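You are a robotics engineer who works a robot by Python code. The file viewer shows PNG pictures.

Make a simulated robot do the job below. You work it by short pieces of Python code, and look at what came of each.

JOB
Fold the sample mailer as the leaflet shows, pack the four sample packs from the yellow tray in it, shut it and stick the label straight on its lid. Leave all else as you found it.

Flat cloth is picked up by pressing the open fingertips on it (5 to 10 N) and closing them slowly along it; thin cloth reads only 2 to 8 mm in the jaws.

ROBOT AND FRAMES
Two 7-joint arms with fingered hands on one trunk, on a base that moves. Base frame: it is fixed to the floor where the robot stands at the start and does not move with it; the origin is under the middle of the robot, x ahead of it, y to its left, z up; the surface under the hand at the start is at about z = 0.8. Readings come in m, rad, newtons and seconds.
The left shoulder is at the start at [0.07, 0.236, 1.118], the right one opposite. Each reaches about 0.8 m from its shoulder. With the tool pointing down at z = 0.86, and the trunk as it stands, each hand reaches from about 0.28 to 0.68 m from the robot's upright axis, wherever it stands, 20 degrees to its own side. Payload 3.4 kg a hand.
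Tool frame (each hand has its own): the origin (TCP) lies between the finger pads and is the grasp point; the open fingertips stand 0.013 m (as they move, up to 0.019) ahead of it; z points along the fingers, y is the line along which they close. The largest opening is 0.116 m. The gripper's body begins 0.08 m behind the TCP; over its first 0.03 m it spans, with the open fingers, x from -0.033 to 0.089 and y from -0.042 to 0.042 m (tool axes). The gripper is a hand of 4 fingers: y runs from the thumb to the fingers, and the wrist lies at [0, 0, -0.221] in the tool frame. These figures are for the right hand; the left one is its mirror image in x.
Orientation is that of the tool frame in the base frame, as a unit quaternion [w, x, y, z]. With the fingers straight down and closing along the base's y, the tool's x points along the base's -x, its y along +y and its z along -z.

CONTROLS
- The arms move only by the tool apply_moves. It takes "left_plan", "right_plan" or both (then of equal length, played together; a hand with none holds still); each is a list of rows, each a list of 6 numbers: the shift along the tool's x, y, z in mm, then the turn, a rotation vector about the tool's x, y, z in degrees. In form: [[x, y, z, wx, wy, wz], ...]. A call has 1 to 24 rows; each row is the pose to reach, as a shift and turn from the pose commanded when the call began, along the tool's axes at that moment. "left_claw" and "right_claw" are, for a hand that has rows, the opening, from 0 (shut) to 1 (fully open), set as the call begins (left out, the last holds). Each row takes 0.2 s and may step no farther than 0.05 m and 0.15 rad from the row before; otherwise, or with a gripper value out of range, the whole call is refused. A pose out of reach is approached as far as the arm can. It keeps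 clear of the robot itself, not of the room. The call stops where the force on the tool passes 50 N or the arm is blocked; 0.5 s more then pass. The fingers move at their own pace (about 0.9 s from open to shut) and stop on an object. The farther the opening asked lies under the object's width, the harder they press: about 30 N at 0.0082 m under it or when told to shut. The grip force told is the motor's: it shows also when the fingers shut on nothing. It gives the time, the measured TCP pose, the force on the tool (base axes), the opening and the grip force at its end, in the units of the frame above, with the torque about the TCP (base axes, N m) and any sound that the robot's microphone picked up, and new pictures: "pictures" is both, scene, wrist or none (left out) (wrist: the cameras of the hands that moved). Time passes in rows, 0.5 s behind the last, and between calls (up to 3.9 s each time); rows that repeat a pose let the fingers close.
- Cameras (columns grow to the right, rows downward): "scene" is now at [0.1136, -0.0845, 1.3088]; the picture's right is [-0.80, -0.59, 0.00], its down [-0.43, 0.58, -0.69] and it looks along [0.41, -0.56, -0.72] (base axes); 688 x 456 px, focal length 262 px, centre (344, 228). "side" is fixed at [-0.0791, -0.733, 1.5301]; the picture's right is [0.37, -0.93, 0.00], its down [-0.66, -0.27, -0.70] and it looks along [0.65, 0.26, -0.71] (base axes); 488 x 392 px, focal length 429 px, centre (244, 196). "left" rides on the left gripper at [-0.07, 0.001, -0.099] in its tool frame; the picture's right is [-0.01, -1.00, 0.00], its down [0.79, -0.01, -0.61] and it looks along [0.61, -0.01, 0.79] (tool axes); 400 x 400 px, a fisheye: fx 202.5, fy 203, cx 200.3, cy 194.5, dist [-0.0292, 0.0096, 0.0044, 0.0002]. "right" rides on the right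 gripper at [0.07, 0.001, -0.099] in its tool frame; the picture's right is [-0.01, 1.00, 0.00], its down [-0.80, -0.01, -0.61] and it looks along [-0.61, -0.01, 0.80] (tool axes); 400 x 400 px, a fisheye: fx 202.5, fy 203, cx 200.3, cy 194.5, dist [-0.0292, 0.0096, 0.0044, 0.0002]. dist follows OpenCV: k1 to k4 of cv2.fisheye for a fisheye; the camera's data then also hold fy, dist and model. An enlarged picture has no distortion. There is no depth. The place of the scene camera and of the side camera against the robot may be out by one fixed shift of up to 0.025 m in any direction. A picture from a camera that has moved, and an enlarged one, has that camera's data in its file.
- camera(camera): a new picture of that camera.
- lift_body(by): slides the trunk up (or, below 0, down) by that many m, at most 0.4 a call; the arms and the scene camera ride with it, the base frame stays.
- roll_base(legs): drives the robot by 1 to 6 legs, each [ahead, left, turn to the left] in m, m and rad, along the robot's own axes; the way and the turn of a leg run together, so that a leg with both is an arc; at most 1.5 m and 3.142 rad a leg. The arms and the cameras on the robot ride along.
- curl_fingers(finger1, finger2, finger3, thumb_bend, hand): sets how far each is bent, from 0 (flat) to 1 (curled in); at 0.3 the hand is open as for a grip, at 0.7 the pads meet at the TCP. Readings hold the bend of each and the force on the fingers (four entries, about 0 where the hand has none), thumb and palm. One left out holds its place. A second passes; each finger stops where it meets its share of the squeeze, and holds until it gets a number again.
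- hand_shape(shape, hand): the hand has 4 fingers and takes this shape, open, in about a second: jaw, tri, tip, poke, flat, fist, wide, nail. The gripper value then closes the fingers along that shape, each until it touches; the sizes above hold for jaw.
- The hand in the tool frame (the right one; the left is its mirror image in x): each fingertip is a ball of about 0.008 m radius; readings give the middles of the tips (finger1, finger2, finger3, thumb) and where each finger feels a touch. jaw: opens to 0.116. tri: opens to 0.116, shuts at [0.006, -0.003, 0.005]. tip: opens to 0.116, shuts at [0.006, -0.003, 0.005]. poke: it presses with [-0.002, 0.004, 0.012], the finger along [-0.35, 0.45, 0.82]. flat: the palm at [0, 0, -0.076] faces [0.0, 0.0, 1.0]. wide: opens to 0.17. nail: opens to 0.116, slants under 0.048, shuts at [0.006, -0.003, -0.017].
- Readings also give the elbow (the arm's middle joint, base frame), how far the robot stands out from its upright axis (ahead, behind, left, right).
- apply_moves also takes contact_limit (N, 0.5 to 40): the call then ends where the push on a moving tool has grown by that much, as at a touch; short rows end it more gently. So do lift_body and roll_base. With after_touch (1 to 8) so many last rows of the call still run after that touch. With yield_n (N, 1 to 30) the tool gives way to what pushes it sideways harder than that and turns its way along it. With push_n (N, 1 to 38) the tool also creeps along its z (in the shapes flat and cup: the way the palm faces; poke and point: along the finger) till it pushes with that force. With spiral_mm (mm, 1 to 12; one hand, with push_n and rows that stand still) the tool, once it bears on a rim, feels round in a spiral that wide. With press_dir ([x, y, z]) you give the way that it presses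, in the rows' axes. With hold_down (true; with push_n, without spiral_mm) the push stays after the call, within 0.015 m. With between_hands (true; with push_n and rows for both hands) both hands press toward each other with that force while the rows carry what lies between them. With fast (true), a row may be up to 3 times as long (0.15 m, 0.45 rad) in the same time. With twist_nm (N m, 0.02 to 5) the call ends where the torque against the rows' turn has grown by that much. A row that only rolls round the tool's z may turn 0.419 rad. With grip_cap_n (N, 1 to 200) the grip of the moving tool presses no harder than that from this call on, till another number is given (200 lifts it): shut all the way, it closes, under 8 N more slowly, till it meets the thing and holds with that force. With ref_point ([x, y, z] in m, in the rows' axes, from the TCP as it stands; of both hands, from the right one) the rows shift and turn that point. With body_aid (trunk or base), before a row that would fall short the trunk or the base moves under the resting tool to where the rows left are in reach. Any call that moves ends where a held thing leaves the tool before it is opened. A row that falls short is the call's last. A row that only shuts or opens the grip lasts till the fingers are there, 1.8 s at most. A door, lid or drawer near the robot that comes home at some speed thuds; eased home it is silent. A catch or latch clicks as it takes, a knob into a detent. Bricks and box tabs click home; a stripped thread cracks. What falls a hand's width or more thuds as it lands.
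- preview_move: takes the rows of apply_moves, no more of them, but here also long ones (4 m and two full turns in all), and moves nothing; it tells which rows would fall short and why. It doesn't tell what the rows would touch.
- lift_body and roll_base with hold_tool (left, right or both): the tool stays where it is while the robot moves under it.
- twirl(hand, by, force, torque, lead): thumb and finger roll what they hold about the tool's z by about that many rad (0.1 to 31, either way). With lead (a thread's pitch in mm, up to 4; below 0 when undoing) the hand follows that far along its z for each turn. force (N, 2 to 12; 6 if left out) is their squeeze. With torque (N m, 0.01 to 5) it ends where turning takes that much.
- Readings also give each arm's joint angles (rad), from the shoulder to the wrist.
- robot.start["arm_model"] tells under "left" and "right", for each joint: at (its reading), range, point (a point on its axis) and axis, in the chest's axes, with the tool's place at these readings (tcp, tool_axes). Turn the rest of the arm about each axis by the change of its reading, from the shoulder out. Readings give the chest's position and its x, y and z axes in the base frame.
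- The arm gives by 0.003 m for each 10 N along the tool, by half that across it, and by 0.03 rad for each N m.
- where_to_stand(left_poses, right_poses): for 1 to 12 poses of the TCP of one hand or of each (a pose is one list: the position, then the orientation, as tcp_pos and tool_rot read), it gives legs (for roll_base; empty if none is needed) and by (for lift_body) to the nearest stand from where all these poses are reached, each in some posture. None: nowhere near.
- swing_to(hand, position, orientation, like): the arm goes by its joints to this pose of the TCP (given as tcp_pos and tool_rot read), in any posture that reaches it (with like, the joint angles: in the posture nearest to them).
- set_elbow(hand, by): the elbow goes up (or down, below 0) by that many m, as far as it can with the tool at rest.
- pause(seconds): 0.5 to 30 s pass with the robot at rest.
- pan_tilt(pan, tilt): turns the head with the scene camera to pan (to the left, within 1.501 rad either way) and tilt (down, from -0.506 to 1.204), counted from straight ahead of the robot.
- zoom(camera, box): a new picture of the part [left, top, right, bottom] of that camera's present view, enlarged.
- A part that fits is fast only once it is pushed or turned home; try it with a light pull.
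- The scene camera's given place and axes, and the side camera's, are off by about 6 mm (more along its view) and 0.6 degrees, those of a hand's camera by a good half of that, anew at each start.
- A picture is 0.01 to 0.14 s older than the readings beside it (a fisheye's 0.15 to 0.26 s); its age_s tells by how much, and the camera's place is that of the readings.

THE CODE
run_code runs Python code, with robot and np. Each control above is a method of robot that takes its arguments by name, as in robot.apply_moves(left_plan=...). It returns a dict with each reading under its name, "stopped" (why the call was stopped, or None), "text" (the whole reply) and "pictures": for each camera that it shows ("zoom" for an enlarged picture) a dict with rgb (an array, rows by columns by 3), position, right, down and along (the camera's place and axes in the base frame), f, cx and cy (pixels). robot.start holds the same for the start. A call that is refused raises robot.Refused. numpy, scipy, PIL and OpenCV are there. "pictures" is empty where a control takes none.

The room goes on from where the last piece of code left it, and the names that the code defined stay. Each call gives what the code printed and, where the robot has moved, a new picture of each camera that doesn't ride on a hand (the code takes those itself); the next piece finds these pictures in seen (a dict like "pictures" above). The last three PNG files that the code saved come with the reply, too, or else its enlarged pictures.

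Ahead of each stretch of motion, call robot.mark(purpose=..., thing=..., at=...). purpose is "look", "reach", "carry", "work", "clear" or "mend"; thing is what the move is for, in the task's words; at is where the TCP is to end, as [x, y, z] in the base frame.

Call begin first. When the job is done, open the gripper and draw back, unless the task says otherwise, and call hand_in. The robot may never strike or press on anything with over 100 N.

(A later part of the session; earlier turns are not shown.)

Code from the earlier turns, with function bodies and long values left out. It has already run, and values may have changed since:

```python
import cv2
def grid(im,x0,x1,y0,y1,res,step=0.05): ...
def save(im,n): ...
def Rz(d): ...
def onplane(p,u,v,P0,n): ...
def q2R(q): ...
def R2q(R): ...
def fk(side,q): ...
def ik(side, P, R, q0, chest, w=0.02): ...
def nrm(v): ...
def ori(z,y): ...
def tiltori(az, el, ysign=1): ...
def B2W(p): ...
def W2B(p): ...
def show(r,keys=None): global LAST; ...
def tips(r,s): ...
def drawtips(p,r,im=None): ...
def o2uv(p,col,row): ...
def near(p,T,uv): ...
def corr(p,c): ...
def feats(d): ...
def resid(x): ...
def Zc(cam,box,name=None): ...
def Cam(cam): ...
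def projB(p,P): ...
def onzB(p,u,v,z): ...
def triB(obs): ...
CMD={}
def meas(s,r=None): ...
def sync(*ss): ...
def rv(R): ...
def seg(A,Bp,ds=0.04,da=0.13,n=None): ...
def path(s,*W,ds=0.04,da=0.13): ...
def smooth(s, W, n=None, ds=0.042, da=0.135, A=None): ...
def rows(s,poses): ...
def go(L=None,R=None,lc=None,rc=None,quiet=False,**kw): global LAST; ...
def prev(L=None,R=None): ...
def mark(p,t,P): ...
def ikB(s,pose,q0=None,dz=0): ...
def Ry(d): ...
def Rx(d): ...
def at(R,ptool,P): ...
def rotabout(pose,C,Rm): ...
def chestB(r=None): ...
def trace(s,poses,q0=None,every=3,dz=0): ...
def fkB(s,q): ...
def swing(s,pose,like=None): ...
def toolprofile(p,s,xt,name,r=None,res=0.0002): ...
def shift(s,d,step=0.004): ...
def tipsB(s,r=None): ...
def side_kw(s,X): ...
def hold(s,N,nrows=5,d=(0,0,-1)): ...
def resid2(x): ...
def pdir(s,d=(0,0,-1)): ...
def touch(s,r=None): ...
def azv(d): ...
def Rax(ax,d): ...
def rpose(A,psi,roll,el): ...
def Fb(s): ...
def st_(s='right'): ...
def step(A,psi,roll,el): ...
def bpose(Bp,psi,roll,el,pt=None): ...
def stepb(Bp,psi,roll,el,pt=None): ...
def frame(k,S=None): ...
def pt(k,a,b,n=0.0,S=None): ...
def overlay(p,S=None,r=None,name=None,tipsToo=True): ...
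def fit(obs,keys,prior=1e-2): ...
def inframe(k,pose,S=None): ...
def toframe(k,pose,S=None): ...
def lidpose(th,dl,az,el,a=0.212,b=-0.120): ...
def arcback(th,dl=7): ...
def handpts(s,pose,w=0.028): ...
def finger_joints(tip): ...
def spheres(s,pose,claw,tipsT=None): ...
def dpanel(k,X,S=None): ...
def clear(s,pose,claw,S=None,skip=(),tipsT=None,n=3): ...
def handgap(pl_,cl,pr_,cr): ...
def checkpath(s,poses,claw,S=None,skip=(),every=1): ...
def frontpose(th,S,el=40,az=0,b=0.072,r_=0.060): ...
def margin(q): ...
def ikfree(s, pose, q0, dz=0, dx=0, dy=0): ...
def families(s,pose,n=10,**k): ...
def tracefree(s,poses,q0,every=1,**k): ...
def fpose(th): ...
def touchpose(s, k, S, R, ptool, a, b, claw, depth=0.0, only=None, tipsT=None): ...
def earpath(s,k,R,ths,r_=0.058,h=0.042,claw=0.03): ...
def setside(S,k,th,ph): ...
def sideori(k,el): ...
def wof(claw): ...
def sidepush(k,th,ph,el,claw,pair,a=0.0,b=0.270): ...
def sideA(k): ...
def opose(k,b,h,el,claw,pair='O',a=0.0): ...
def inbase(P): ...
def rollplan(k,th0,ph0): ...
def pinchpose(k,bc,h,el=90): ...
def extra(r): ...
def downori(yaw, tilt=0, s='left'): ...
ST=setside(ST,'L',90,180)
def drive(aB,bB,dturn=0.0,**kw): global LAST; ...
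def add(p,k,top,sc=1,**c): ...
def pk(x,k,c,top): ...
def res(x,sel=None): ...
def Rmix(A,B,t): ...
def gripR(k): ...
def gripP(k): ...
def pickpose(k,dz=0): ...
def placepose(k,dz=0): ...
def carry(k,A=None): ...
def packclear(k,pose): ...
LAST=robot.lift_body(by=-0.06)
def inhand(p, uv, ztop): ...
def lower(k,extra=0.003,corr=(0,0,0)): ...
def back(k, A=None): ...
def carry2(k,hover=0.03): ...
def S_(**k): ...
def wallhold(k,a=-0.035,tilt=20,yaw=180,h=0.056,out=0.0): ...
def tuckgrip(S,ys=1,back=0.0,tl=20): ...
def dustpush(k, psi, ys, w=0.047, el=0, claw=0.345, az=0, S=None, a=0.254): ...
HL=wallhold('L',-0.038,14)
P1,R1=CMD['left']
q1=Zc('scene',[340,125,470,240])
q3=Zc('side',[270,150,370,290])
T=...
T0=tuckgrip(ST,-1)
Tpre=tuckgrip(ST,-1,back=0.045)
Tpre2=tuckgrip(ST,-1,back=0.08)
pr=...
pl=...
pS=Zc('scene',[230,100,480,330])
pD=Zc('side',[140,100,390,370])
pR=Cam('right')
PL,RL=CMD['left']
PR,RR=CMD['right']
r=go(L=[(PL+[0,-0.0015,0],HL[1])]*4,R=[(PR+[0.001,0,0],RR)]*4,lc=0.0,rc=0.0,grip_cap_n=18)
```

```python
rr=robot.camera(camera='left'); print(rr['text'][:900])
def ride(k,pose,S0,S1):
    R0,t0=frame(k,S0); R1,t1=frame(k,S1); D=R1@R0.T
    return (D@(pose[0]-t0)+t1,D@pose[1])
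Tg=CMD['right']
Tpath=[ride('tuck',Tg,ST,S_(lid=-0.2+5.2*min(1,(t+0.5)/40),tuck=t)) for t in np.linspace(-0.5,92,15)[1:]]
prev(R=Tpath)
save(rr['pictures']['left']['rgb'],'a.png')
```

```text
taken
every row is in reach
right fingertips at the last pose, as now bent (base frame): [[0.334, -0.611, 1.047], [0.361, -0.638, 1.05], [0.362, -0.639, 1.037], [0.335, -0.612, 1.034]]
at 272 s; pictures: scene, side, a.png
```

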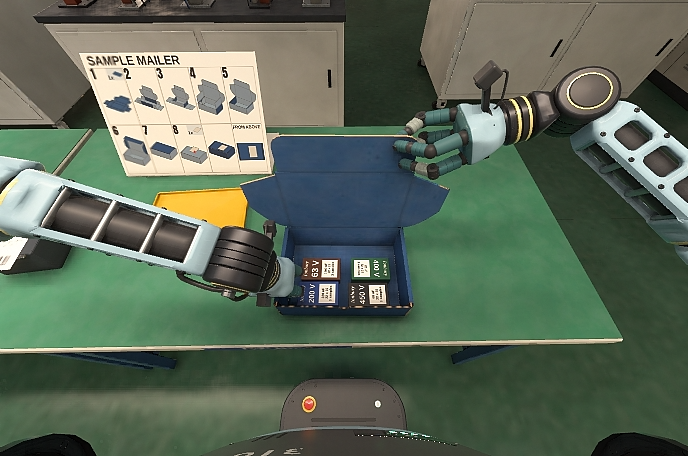

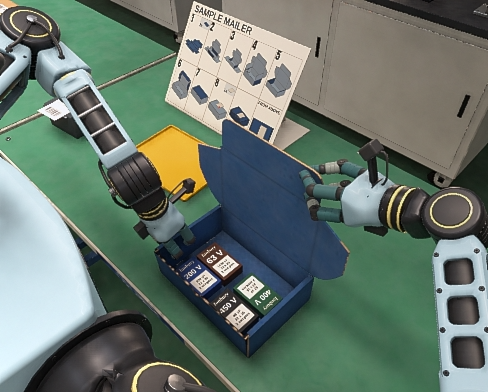

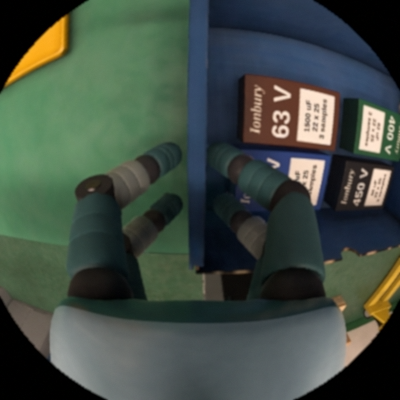

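```python
r=go(R=Tpath,contact_limit=15)
print(r['right_torque'],r['right_fingertips'])
S1=S_(lid=5,tuck=92)
pS=Zc('scene',[230,100,480,330]); overlay(pS,S1,name='a.png')
pD=Zc('side',[140,100,390,370]); overlay(pD,S1,name='b.png')
```

```text
t 276.0 stopped None
left P [-0.1149  0.214   0.8589] z [ 0.24 -0.01 -0.97] y [ 0.02  1.   -0.  ] F [-0.3 -1.5  0.3] w 0.0059 g 17.6 ff [16.4, 15.9, 17.1, 0.1, 16.2, 0.1]
right P [-0.0483 -0.0037  1.0426] z [0.35 0.93 0.05] y [-0.12 -0.    0.99] F [-0.7  1.   3.4] w 0.0019 g 18.1 ff [18.4, 14.3, 14.6, 0.1, 15.0, 0.0]
  > right joints allow a turn about the tool's z of: [4.887, -1.745]
[0.11, 0.07, 0.01] [[0.0185, 0.0091, 0.0038], [-0.0189, 0.0055, 0.0026], [-0.0194, -0.0083, 0.0032], [0.0197, -0.004, 0.0035]]
at 276 s; pictures: scene, side, a.png, b.png
```

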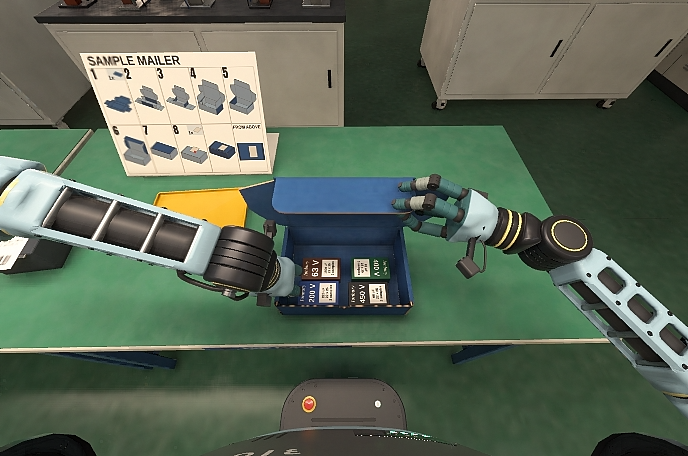

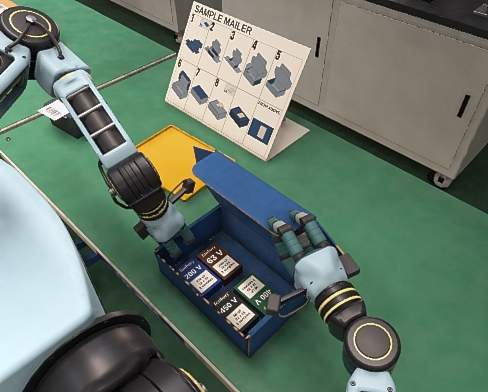

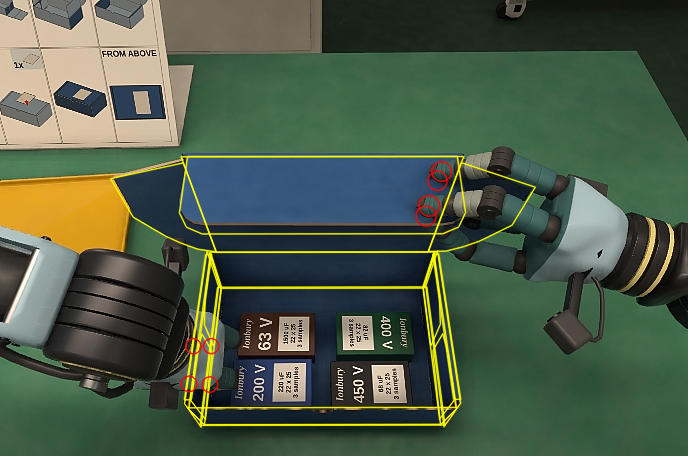

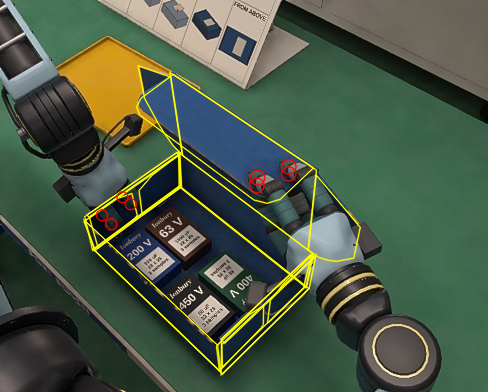

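```python
CD=0.345
def forkpose(k,ys,da,db,S=None,a=0.254):
    # front tips at da in front of the lid's plane and db inside the dust crease
    g=1 if k=='L' else -1; S=S or ST; Rl,_=frame('lid',S); R=ori(Rl@[0,-g,0],ys*Rl[:,2])
    return at(R,[0,ys*wof(CD),0.005],pt('lid',a,g*(0.118-db),da,S))
def dustplan(k,ys,psi0,dbend=0.0305):
    st=dustpush(k,psi0,ys,w=0.052); pre=(st[0]+[0.010,0,0],st[1])
    arc=[st]+[dustpush(k,p_,ys,w=w_) for p_,w_ in ((25,0.050),(45,0.047),(68,0.045))]+[forkpose(k,ys,0.044,-0.0095),forkpose(k,ys,0.044,0.010),forkpose(k,ys,0.044,dbend)]
    return pre,arc
ST.update(lid=0.5,tuck=55)
pre,arcR=dustplan('R',-1,8)
Sg=S_(lid=-0.2,tuck=-0.5)
rb=ride('tuck',Tg,Sg,S_(lid=1,tuck=58))
out=(rb[0]-rb[1][:,2]*0.05,rb[1])
W=[rb,out,(np.array([0.012,-0.085,1.085]),Rmix(rb[1],pre[1],0.6)),(pre[0]+[0.004,-0.004,0.075],pre[1]),pre]
p1=smooth('right',W,ds=0.028)
for i,p_ in enumerate(p1): print(i,np.round(p_[0],3),clear('right',p_,CD,n=2))
p2=smooth('right',arcR,A=pre,ds=0.014)
for i,p_ in enumerate(p2): print(i,np.round(p_[0],3),clear('right',p_,CD,skip=('dustR',),n=2),handgap(CMD['left'],0.05,p_,CD)[0])
tracefree('right',p1+p2,LAST['right_joint angles'],every=5)
prev(R=p1+p2)
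```

```text
0 [-0.041 -0.002  1.046] [(-1.0, 'tuck', 'tip1'), (16.6, 'lid', 'tip2')]
1 [-0.036 -0.002  1.052] [(-8.9, 'tuck', 'tip0'), (15.4, 'lid', 'tip2')]
2 [-0.033 -0.002  1.057] [(-1.0, 'tuck', 'tip0'), (16.8, 'lid', 'tip2')]
3 [-0.032 -0.002  1.062] [(6.8, 'tuck', 'tip0'), (20.0, 'lid', 'tip2')]
4 [-0.032 -0.002  1.067] [(13.6, 'tuck', 'tip0'), (24.2, 'lid', 'tip2')]
5 [-0.039 -0.022  1.072] [(14.2, 'tuck', 'tip0'), (31.6, 'lid', 'tip2')]
6 [-0.047 -0.05   1.077] [(22.6, 'tuck', 'tip0'), (37.7, 'dustR', 'tip2')]
7 [-0.042 -0.061  1.079] [(31.0, 'tuck', 'tip3'), (37.5, 'dustR', 'tip2')]
8 [-0.031 -0.069  1.082] [(30.2, 'tuck', 'tip3'), (32.3, 'dustR', 'tip2')]
9 [-0.016 -0.076  1.083] [(26.0, 'dustR', 'tip2'), (31.7, 'tuck', 'tip3')]
10 [-1.000e-03 -8.100e-02  1.085e+00] [(22.3, 'dustR', 'tip2'), (38.2, 'tuck', 'tip3')]
11 [ 0.013 -0.085  1.085] [(22.9, 'dustR', 'tip2'), (43.1, 'lid', 'tip2')]
12 [ 0.028 -0.089  1.079] [(21.9, 'dustR', 'tip2'), (44.8, 'lid', 'tip2')]
13 [ 0.044 -0.092  1.066] [(20.6, 'dustR', 'mid2'), (48.8, 'lid', 'tip2')]
14 [ 0.052 -0.093  1.049] [(16.3, 'dustR', 'mid2'), (51.7, 'lid', 'tip2')]
15 [ 0.053 -0.093  1.03 ] [(12.7, 'dustR', 'mid2'), (51.3, 'lid', 'tip2')]
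16 [ 0.052 -0.092  1.003] [(11.0, 'dustR', 'mid2'), (49.8, 'lid', 'tip2')]
17 [ 0.049 -0.089  0.971] [(6.9, 'dustR', 'mid3'), (46.4, 'lid', 'tip2')]
0 [ 0.035 -0.089  0.971] [(43.9, 'lid', 'tip2'), (72.1, 'tuck', 'tip3')] 269.7
1 [ 0.022 -0.086  0.971] [(41.7, 'lid', 'tip2'), (70.5, 'tuck', 'tip3')] 261.7
2 [ 0.01  -0.079  0.971] [(39.5, 'lid', 'tip3'), (68.6, 'sideR', 'tip2')] 251.7
3 [ 0.   -0.07  0.97] [(32.5, 'lid', 'tip1'), (63.9, 'tuck', 'tip0')] 239.9
4 [-0.007 -0.059  0.97 ] [(19.0, 'lid', 'tip1'), (56.2, 'tuck', 'tip0')] 227.2
5 [-0.011 -0.046  0.97 ] [(6.3, 'lid', 'tip1'), (50.7, 'tuck', 'tip0')] 213.9
6 [-0.011 -0.032  0.97 ] [(2.5, 'lid', 'tip1'), (48.8, 'tuck', 'tip0')] 201.4
7 [-0.011 -0.018  0.97 ] [(2.5, 'lid', 'tip1'), (48.8, 'tuck', 'tip0')] 189.0
8 [-0.011 -0.005  0.97 ] [(2.5, 'lid', 'tip1'), (48.8, 'tuck', 'tip0')] 176.8
    0 [-0.08  0.95 -0.19  2.2   2.26 -0.62 -1.3 ] 0.0 0.31 [-0.38 -0.36  1.02]
    5 [ 0.06  1.17 -0.18  2.22  2.26 -0.68 -0.57] 0.0 0.29 [-0.36 -0.39  1.08]
    10 [ 0.3   0.9  -0.13  1.82  2.27 -1.23 -0.12] 0.0 0.59 [-0.32 -0.35  1.03]
    15 [ 0.57  0.68 -0.34  1.26  2.32 -1.52  0.11] 0.0 0.49 [-0.25 -0.31  1.01]
    20 [ 0.34  0.68 -0.29  1.38  2.3  -1.47  0.  ] 0.0 0.54 [-0.3  -0.31  0.99]
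    25 [ 0.26  0.65 -0.34  1.58  2.25 -1.29  0.05] 0.0 0.61 [-0.31 -0.3   0.98]
    26 [ 0.26  0.62 -0.34  1.6   2.22 -1.28  0.07] 0.0 0.65 [-0.31 -0.29  0.97]
every row is in reach
right fingertips at the last pose, as now bent (base frame): [[0.39, -0.644, 0.99], [0.386, -0.644, 0.952], [0.374, -0.639, 0.952], [0.377, -0.64, 0.99]]
at 276 s; pictures: scene, side
```

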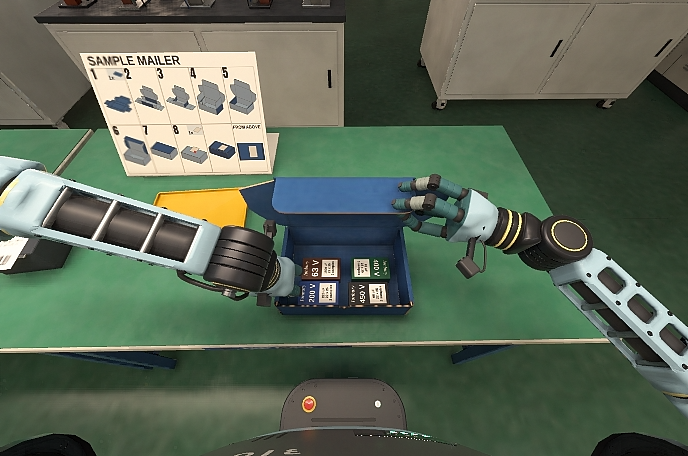

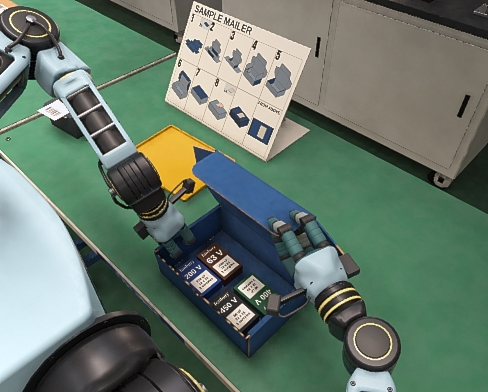

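```python
mark('reach','right dust flap',pre[0])
r=go(R=p1,rc=CD)
pS=Zc('scene',[230,100,480,330]); overlay(pS,name='a.png')
pD=Zc('side',[140,100,390,370]); overlay(pD,name='b.png')
```

```text
t 280.2 stopped None
left P [-0.1147  0.2139  0.8587] z [ 0.24 -0.01 -0.97] y [ 0.02  1.   -0.  ] F [ 0.6 -0.7 -0.4] w 0.0059 g 17.5 ff [16.9, 16.3, 17.1, 0.0, 16.3, 0.0]
right P [ 0.0494 -0.0912  0.9729] z [0.01 1.   0.  ] y [ 1.   -0.01  0.01] F [ 0.2  0.5 -0.4] w 0.0407 g 0.1 ff [0.1, 0.1, 0.0, 0.1, 0.0, 0.0]
  > right joints allow a turn about the tool's z of: [3.316, -2.967]
at 280 s; pictures: scene, side, a.png, b.png
```

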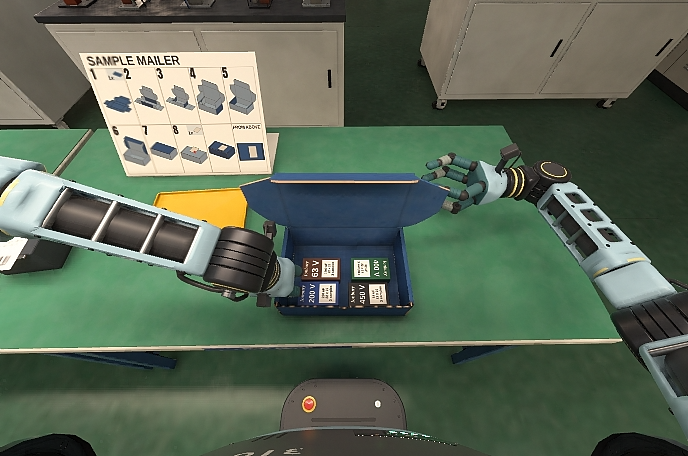

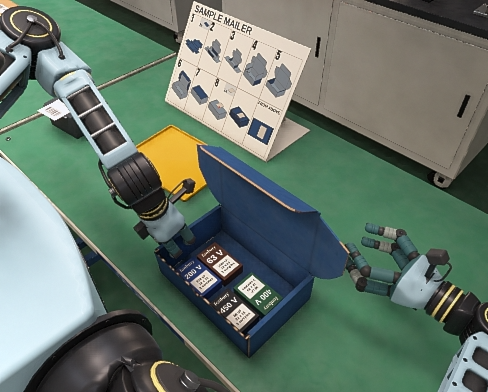

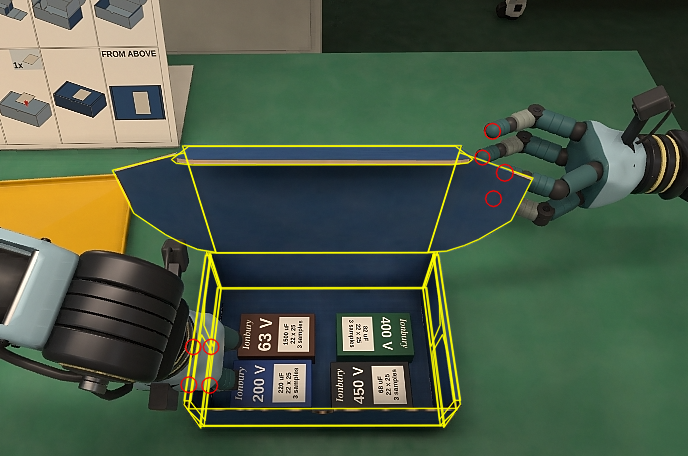

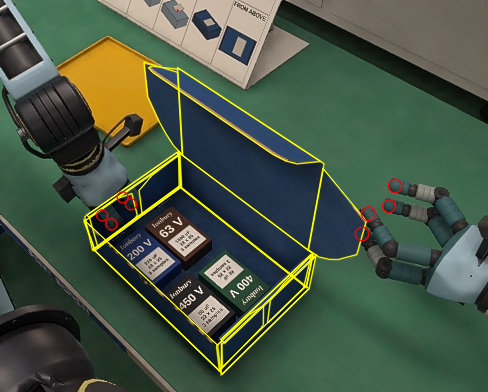

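```python
sync('right'); ST['tuck']=54
p2=smooth('right',[(arcR[0][0]+[0,0.003,0],arcR[0][1])]+arcR[1:5],ds=0.012)
mark('work','fold the right dust flap inward',arcR[-1][0])
r=go(R=p2)
S1=S_(dustR=90)
pS=Zc('scene',[340,130,490,260]); overlay(pS,S1,name='a.png')
pD=Zc('side',[230,150,400,320]); overlay(pD,S1,name='b.png')
pR=Cam('right'); save(cv2.resize(overlay(pR,S1,tipsToo=False),None,fx=2,fy=2),'c.png')
```

```text
t 282.2 stopped None
left P [-0.1146  0.2145  0.8597] z [ 0.24 -0.   -0.97] y [0.03 1.   0.  ] F [-1.5  2.7  0.1] w 0.006 g 17.7 ff [14.8, 20.6, 11.3, 0.0, 21.7, 0.1]
right P [-0.0101 -0.0476  0.9706] z [ 0.01  1.   -0.  ] y [ 1.   -0.01  0.  ] F [ 3.4 -2.9  2.1] w 0.0401 g 0.0 ff [0.0, 0.1, 4.5, 0.0, 0.0, 0.0]
  > right joints allow a turn about the tool's z of: [3.316, -3.142]
at 282 s; pictures: scene, side, a.png, b.png, c.png
```

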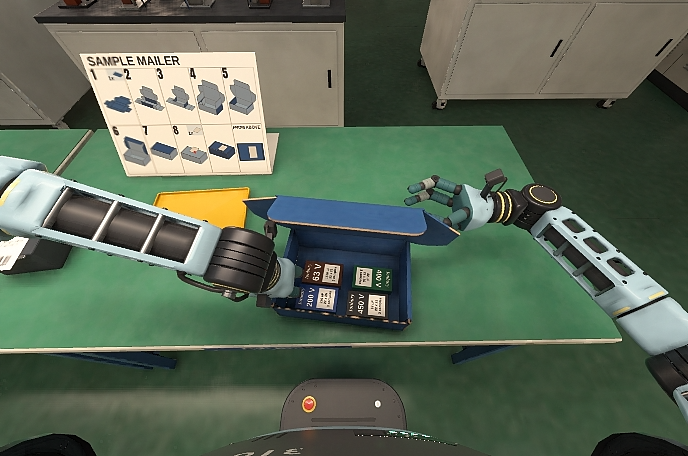

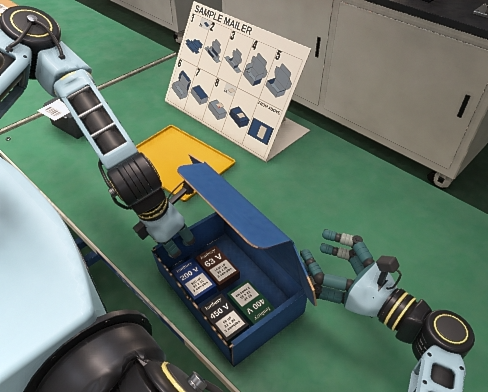

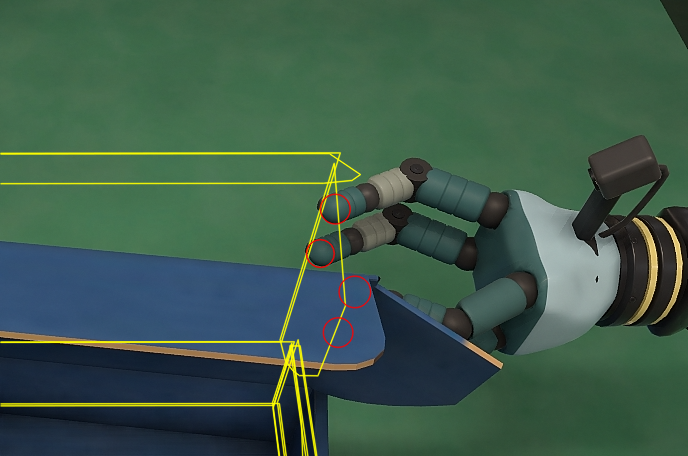

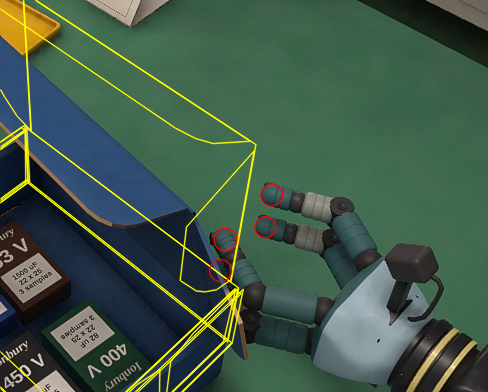

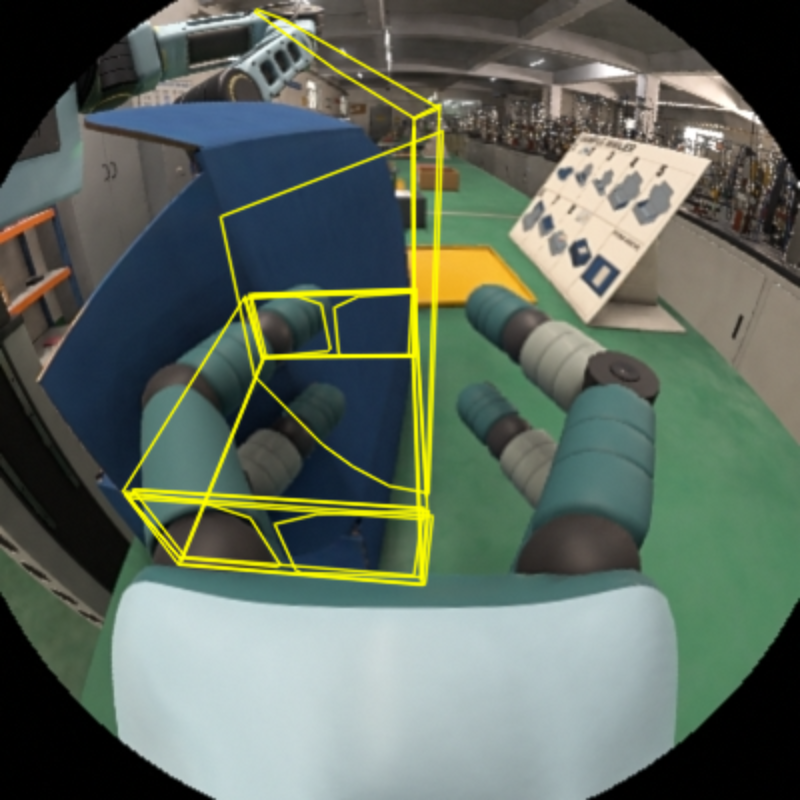

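```python
q3=Zc('side',[275,275,330,325]); save(cv2.resize(q3['rgb'],None,fx=2,fy=2,interpolation=cv2.INTER_CUBIC),'a.png')
q1=Zc('scene',[230,170,480,340]); save(q1['rgb'],'b.png')
q4=Zc('right',[130,225,220,300]); save(cv2.resize(q4['rgb'],None,fx=2,fy=2,interpolation=cv2.INTER_CUBIC),'c.png')
print(LAST['text'])
```

```text
time: 282.2
left_tcp_pos: [0.3669, -0.3994, 0.8597]
left_tool_rot: [0.118, 0.204, 0.972, -0.023]
left_contact_force: [-0.4, 3.1, 0.1]
left_torque: [0.11, -0.03, -0.41]
left_gripper_width: 0.006
left_grasp_force: 17.7
left_shape: jaw
left_bend: [0.7, 0.67, 0.7, 0.67]
left_finger forces: [14.8, 20.6, 11.3, 0.0, 21.7, 0.1]
left_fingertips: [[-0.0183, 0.009, 0.0046], [0.0188, 0.0125, 0.0046], [0.0188, -0.0062, 0.0039], [-0.0183, -0.0109, 0.0039]]
left_touch: [[-0.0178, 0.0041, 0.0043], [0.0186, 0.0071, 0.0052], [0.0178, -0.0018, 0.0049], [-0.0185, -0.0061, 0.0044]]
left_joint angles: [1.758, 0.719, -2.182, 2.386, -2.101, 1.178, 0.204]
left_elbow: [0.4234, -0.1265, 1.2088]
right_tcp_pos: [0.3647, -0.6816, 0.9706]
right_tool_rot: [-0.39, 0.589, 0.392, 0.589]
right_contact_force: [2.0, -4.0, 2.1]
right_torque: [-0.08, 0.0, 0.15]
right_gripper_width: 0.0401
right_grasp_force: 0.0
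right_shape: jaw
right_bend: [0.56, 0.56, 0.57, 0.56]
right_finger forces: [0.0, 0.1, 4.5, 0.0, 0.0, 0.0]
right_fingertips: [[0.0193, 0.0281, 0.005], [-0.0194, 0.0288, 0.0051], [-0.0183, -0.0269, 0.0035], [0.0193, -0.0276, 0.0034]]
right_touch: [-, -, [-0.0212, -0.0429, -0.0095], -]
right_joint angles: [0.349, 0.857, -0.538, 1.557, 2.499, -1.243, -0.087]
right_elbow: [-0.0239, -0.8381, 1.0124]
right joints allow a turn about the tool's z of: [3.316, -3.142]
trunk travel left (down, up): [-0.69, 0.25]
robot x, y, heading: [0.0026, -0.3809, -0.4]
stands out: [0.515, 0.263, 0.471, 0.508]
chest position: [0.0034, -0.3825, 1.1831]
chest axes: [[0.9207, -0.3903, -0.0024], [0.3903, 0.9207, 0.0007], [0.0019, -0.0016, 1.0]]
head pan, tilt: [0.0, 0.977]
at 282 s; pictures: a.png, b.png, c.png
```

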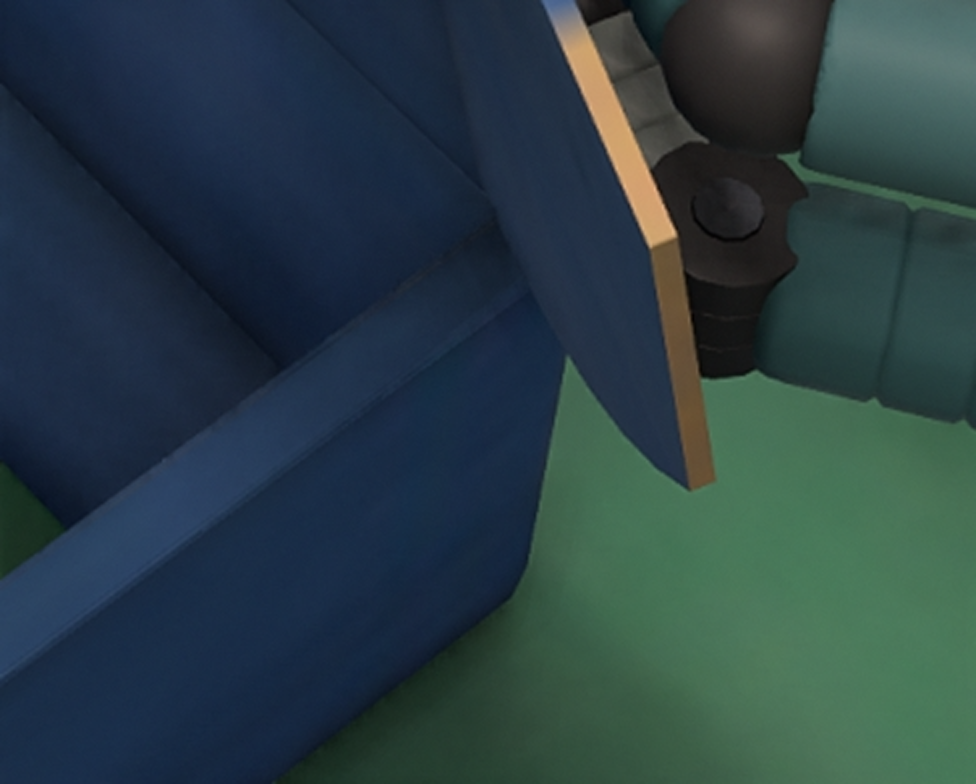

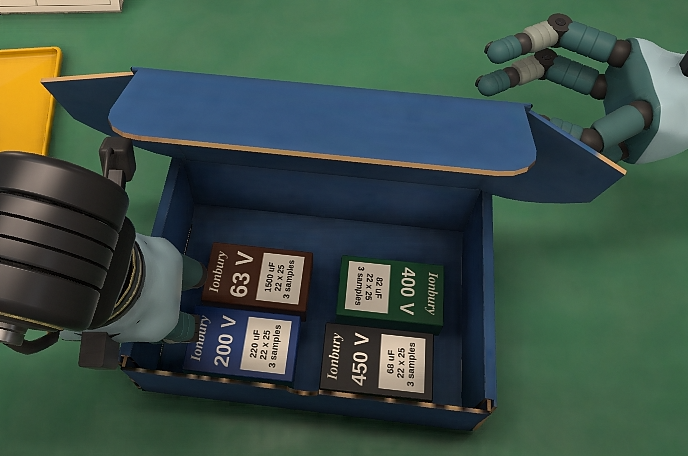

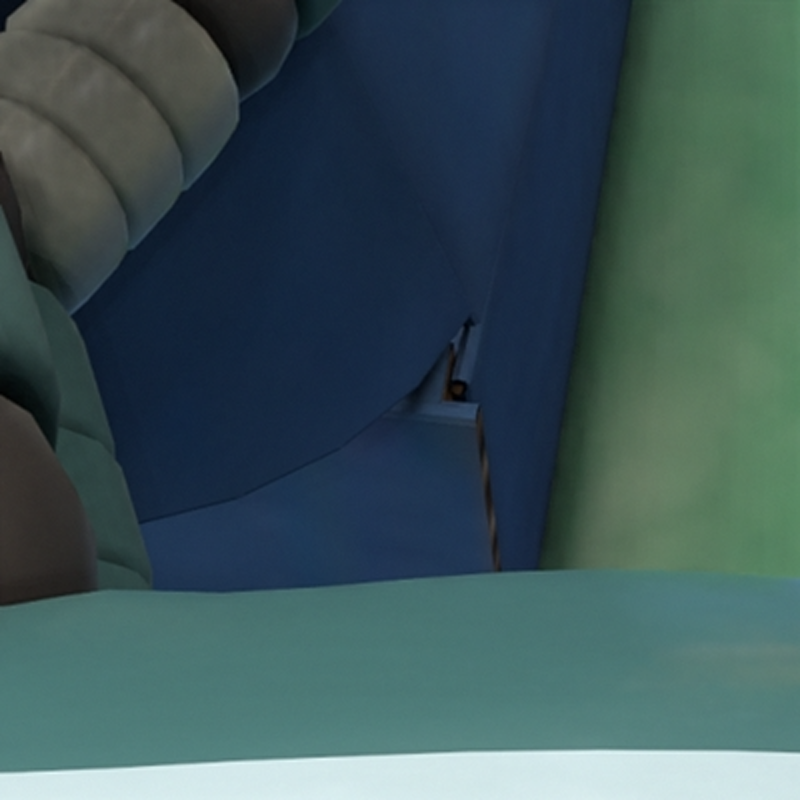

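```python
q5=Zc('side',[140,140,340,380]); save(cv2.resize(q5['rgb'],None,fx=2,fy=2,interpolation=cv2.INTER_CUBIC),'a.png')
ST0=dict(ST)
ST.update(lid=20,dustR=30,yaw=-5)
fit([(q1,'lid',0.33,-0.118,531,106),(q1,'lid',0.33,0.118,133,68),(q1,'dustR',0.2985,-0.1865,625,171),(q1,'dustR',0.237,-0.1865,591,203),(q1,'dustL',0.2985,0.1865,42,80),(q1,'front',-0.162,-0.126,492,412),(q1,'front',-0.162,0.126,124,371),(q1,'base',0.0835,-0.121,463,230),(q1,'base',0.0835,0.121,195,205),(q1,'tuck',0.404,-0.093,514,173),(q1,'tuck',0.404,0.093,132,139),(q3,'dustR',0.2985,-0.1865,662/2,243/2),(q3,'dustR',0.237,-0.1865,703/2,486/2)],['a','b','yaw','lid','dustR','tuck','dustL'])
overlay(q1,name='b.png')
```

```text
{'a': -0.0946, 'b': 0.0846, 'yaw': -7.1, 'lid': 14.7, 'dustR': 22.1, 'tuck': 51.5, 'dustL': -2.0} res mm [ 0.8 -0.7 -0.4  1.8 -0.5  1.8 -1.3 -1.6  0.5  0.1  1.2 -0.7 -0.1 -0.9
  0.6  2.4  1.9  1.8 -4.8 -0.7  1.5 -0.6  0.5 -0.   0.4 -0.3]
at 282 s; pictures: a.png, b.png
```

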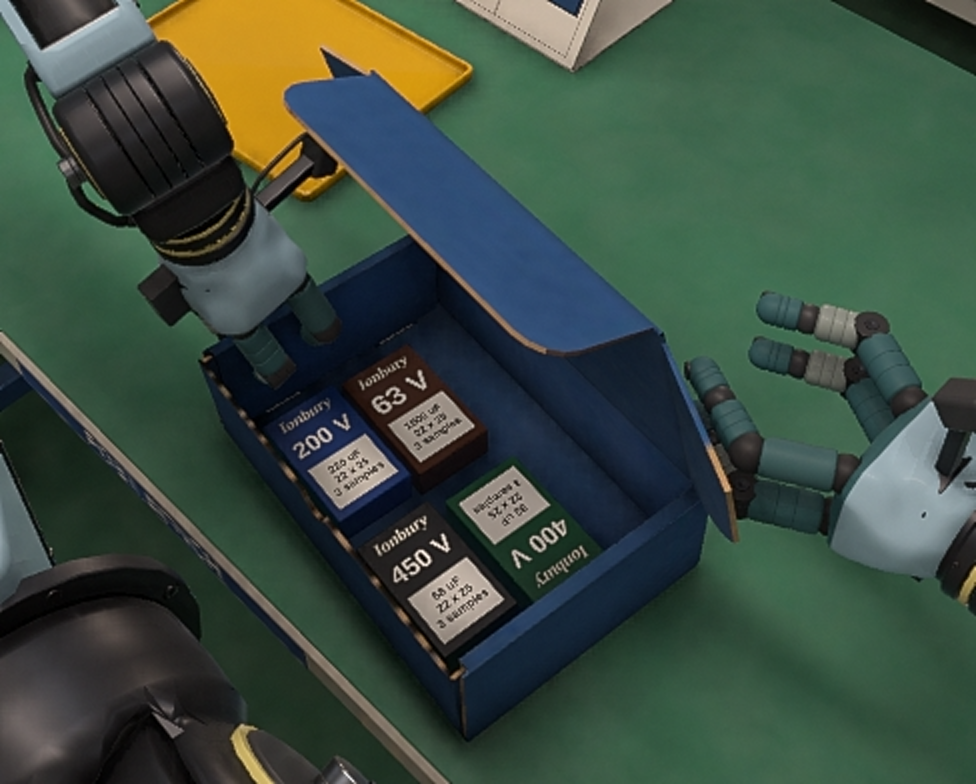

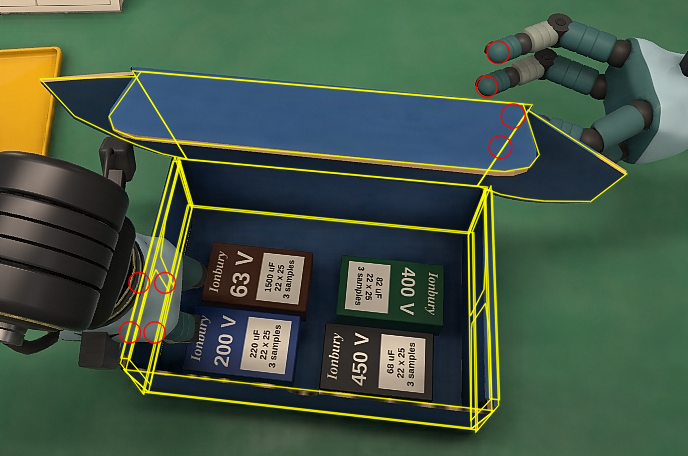

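```python
mark('mend','hold the mailer down, set the finger farther out on the right dust flap',CMD['right'][0]+[0,-0.04,0])
sync('left')
r=hold('left',22)
def dustpush2(k,psi,th,ys,w=0.05,a=0.227,claw=0.345,S=None,lean=0):
    # lower front finger on the flap's outer face; the lid has given by th
    g=1 if k=='L' else -1; s='left' if k=='L' else 'right'; S=dict(S or ST); S['dust'+k]=psi; S['lid']=th
    Rl,_=frame('lid',dict(S,lid=lean)); R=ori(Rl@[0,-g,0],ys*Rl[:,2])
    only=[n+str(i) for n in('tip','dip','mid') for i in ((0,1) if ys>0 else (2,3))]
    xl=-0.019*np.sign(R[2,0])
    return touchpose(s,'dust'+k,S,R,[xl,ys*wof(claw),0.005],a,g*(0.118+w),claw,only=only)
KEY=[(20,10,0.046),(30,11,0.05),(45,9.5,0.05),(60,7,0.048),(75,4.5,0.046),(90,2,0.044)]
arc2=[dustpush2('R',p_,t_,-1,w=w_) for p_,t_,w_ in KEY]
print(np.round(CMD['right'][0],3))
for kk,p_ in zip(KEY,arc2): print(kk,np.round(p_[0],3),clear('right',p_,CD,S_(lid=kk[1],dustR=kk[0]),n=3))
q1=Zc('scene',[230,170,480,340]); overlay(q1,name='b.png')
```

```text
t 283.4 stopped None
left P [-0.1157  0.2128  0.8573] z [ 0.24 -0.   -0.97] y [0.03 1.   0.  ] F [-1.5  3.8 22.4] w 0.0076 g 18.2 ff [17.7, 24.1, 15.5, 0.0, 23.2, 0.1]
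right P [-0.01   -0.0473  0.9709] z [ 0.01  1.   -0.  ] y [ 1.   -0.01  0.01] F [ 3.3 -2.8  1.2] w 0.0407 g 0.0 ff [0.0, 0.1, 4.0, 0.0, 0.0, 0.1]
  > left joints allow a turn about the tool's z of: [3.491, -3.665]
[-0.011 -0.045  0.97 ]
(20, 10, 0.046) [-0.02  -0.096  0.961] [(-0.0, 'dustR', 'dip2'), (37.5, 'lid', 'tip3'), (61.3, 'sideR', 'tip2')]
(30, 11, 0.05) [-0.032 -0.096  0.958] [(0.0, 'dustR', 'tip2'), (39.5, 'lid', 'tip3'), (59.8, 'sideR', 'tip2')]
(45, 9.5, 0.05) [-0.042 -0.088  0.957] [(-0.0, 'dustR', 'tip2'), (38.1, 'lid', 'tip3'), (55.8, 'sideR', 'tip2')]
(60, 7, 0.048) [-0.046 -0.078  0.958] [(-0.0, 'dustR', 'tip2'), (27.8, 'lid', 'tip1'), (52.4, 'sideR', 'tip2')]
(75, 4.5, 0.046) [-0.047 -0.067  0.959] [(-0.0, 'dustR', 'tip2'), (15.7, 'lid', 'tip1'), (51.2, 'back', 'tip1')]
(90, 2, 0.044) [-0.045 -0.055  0.961] [(-0.0, 'dustR', 'tip2'), (5.8, 'lid', 'tip1'), (51.7, 'back', 'tip1')]
at 283 s; pictures: scene, side, b.png
```

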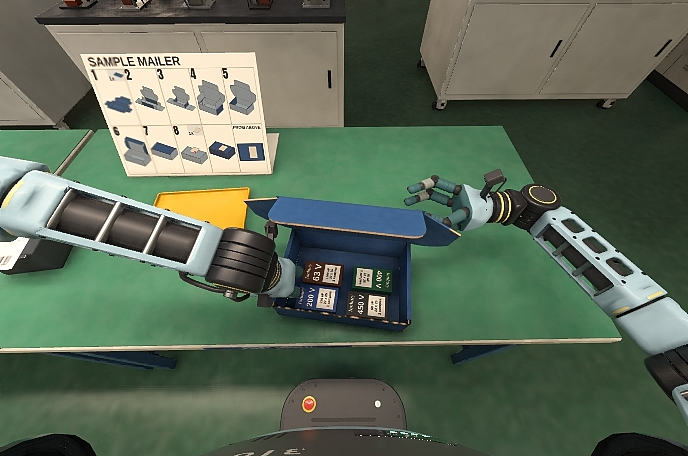

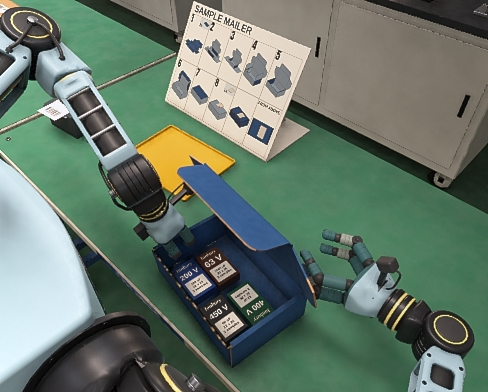

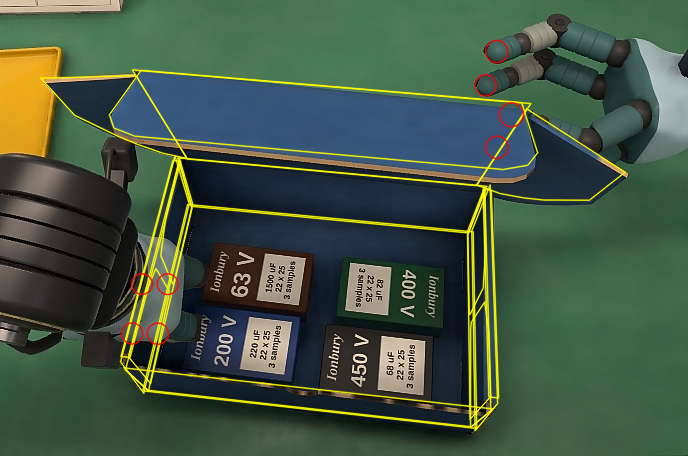

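```python
sync('right')
p2=smooth('right',[(np.array([-0.010,-0.075,0.965]),Rmix(CMD['right'][1],arc2[0][1],0.6))]+arc2[:3],ds=0.011)
r=go(R=p2)
print(r.get('right_touch'),r['left_torque'])
S1=S_(lid=9.5,dustR=45)
q1=Zc('scene',[230,170,480,340]); overlay(q1,S1,name='a.png')
q5=Zc('side',[200,190,380,370]); overlay(q5,S1,name='b.png')
```

```text
t 285.4 stopped None
left P [-0.1156  0.2127  0.8572] z [ 0.24 -0.   -0.97] y [0.03 1.   0.  ] F [-1.8  2.8 20.9] w 0.0076 g 17.7 ff [17.3, 24.0, 15.4, 0.0, 23.3, 0.1]
right P [-0.0441 -0.0882  0.9558] z [0.13 0.99 0.  ] y [ 0.99 -0.13  0.  ] F [ 3.4 -1.6 -1.4] w 0.0401 g 0.0 ff [0.0, 0.1, 2.9, 0.1, 0.0, 0.1]
  > right joints allow a turn about the tool's z of: [3.316, -3.142]
[None, None, [-0.023, -0.031, 0.0078], None] [0.15, -0.08, -0.37]
at 286 s; pictures: scene, side, a.png, b.png
```

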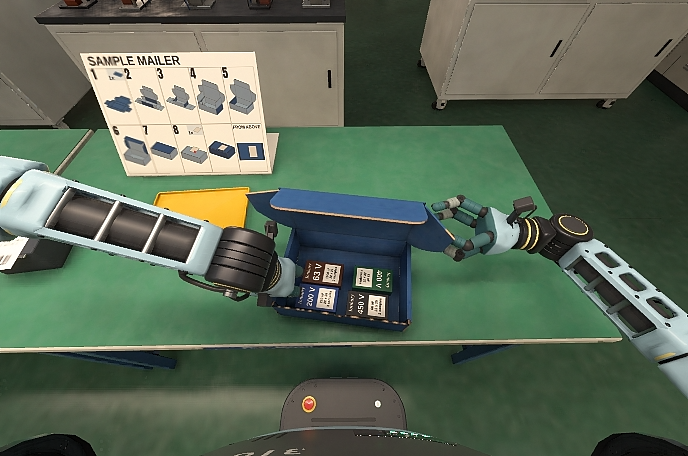

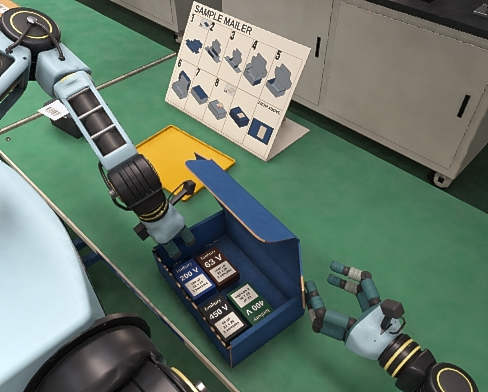

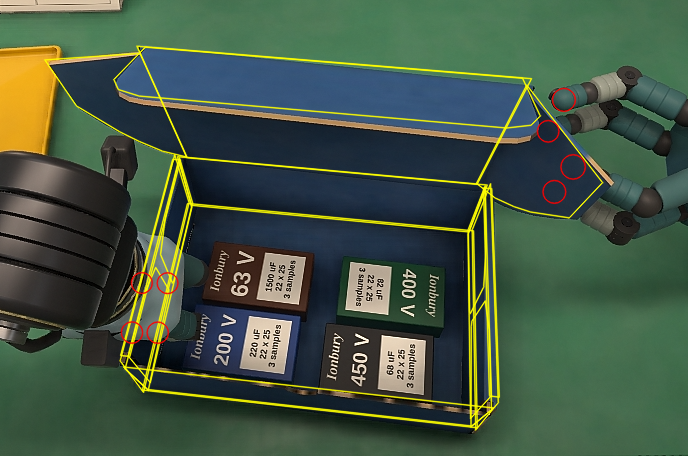

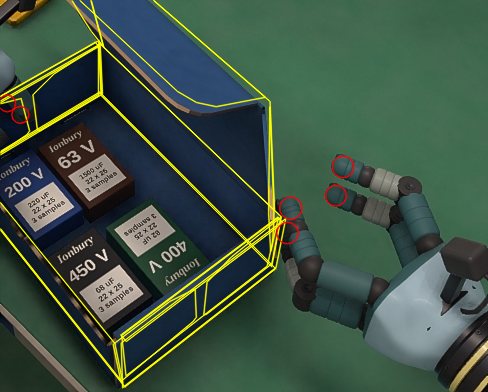

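```python
p2=smooth('right',[(x[0]+[-0.003,0,0],x[1]) for x in arc2[3:]],ds=0.009)
mark('work','fold the right dust flap inward',p2[-1][0])
r=go(R=p2)
print(r.get('right_touch'),r['left_torque'])
S1=S_(lid=2,dustR=90)
q1=Zc('scene',[230,150,480,340]); save(q1['rgb'],'a.png')
q5=Zc('side',[170,150,370,380]); save(cv2.resize(q5['rgb'],None,fx=2,fy=2,interpolation=cv2.INTER_CUBIC),'b.png'); overlay(q5,S1,name='c.png')
```

```text
t 287.4 stopped None
left P [-0.1157  0.2124  0.8572] z [ 0.24 -0.   -0.97] y [0.03 1.   0.  ] F [-1.4  3.4 19.9] w 0.0077 g 18.0 ff [17.3, 23.7, 15.4, 0.0, 23.3, 0.1]
right P [-0.05  -0.055  0.959] z [0.13 0.99 0.  ] y [ 0.99 -0.13  0.  ] F [-0.9 -1.8 -0.1] w 0.0419 g 0.1 ff [0.0, 0.0, 2.0, 0.1, 0.3, 0.0]
  > right joints allow a turn about the tool's z of: [3.316, -3.142]
[None, None, [-0.0186, -0.0353, 0.0138], [0.0142, -0.0301, 0.0132]] [0.19, -0.09, -0.44]
at 287 s; pictures: scene, side, a.png, b.png, c.png
```

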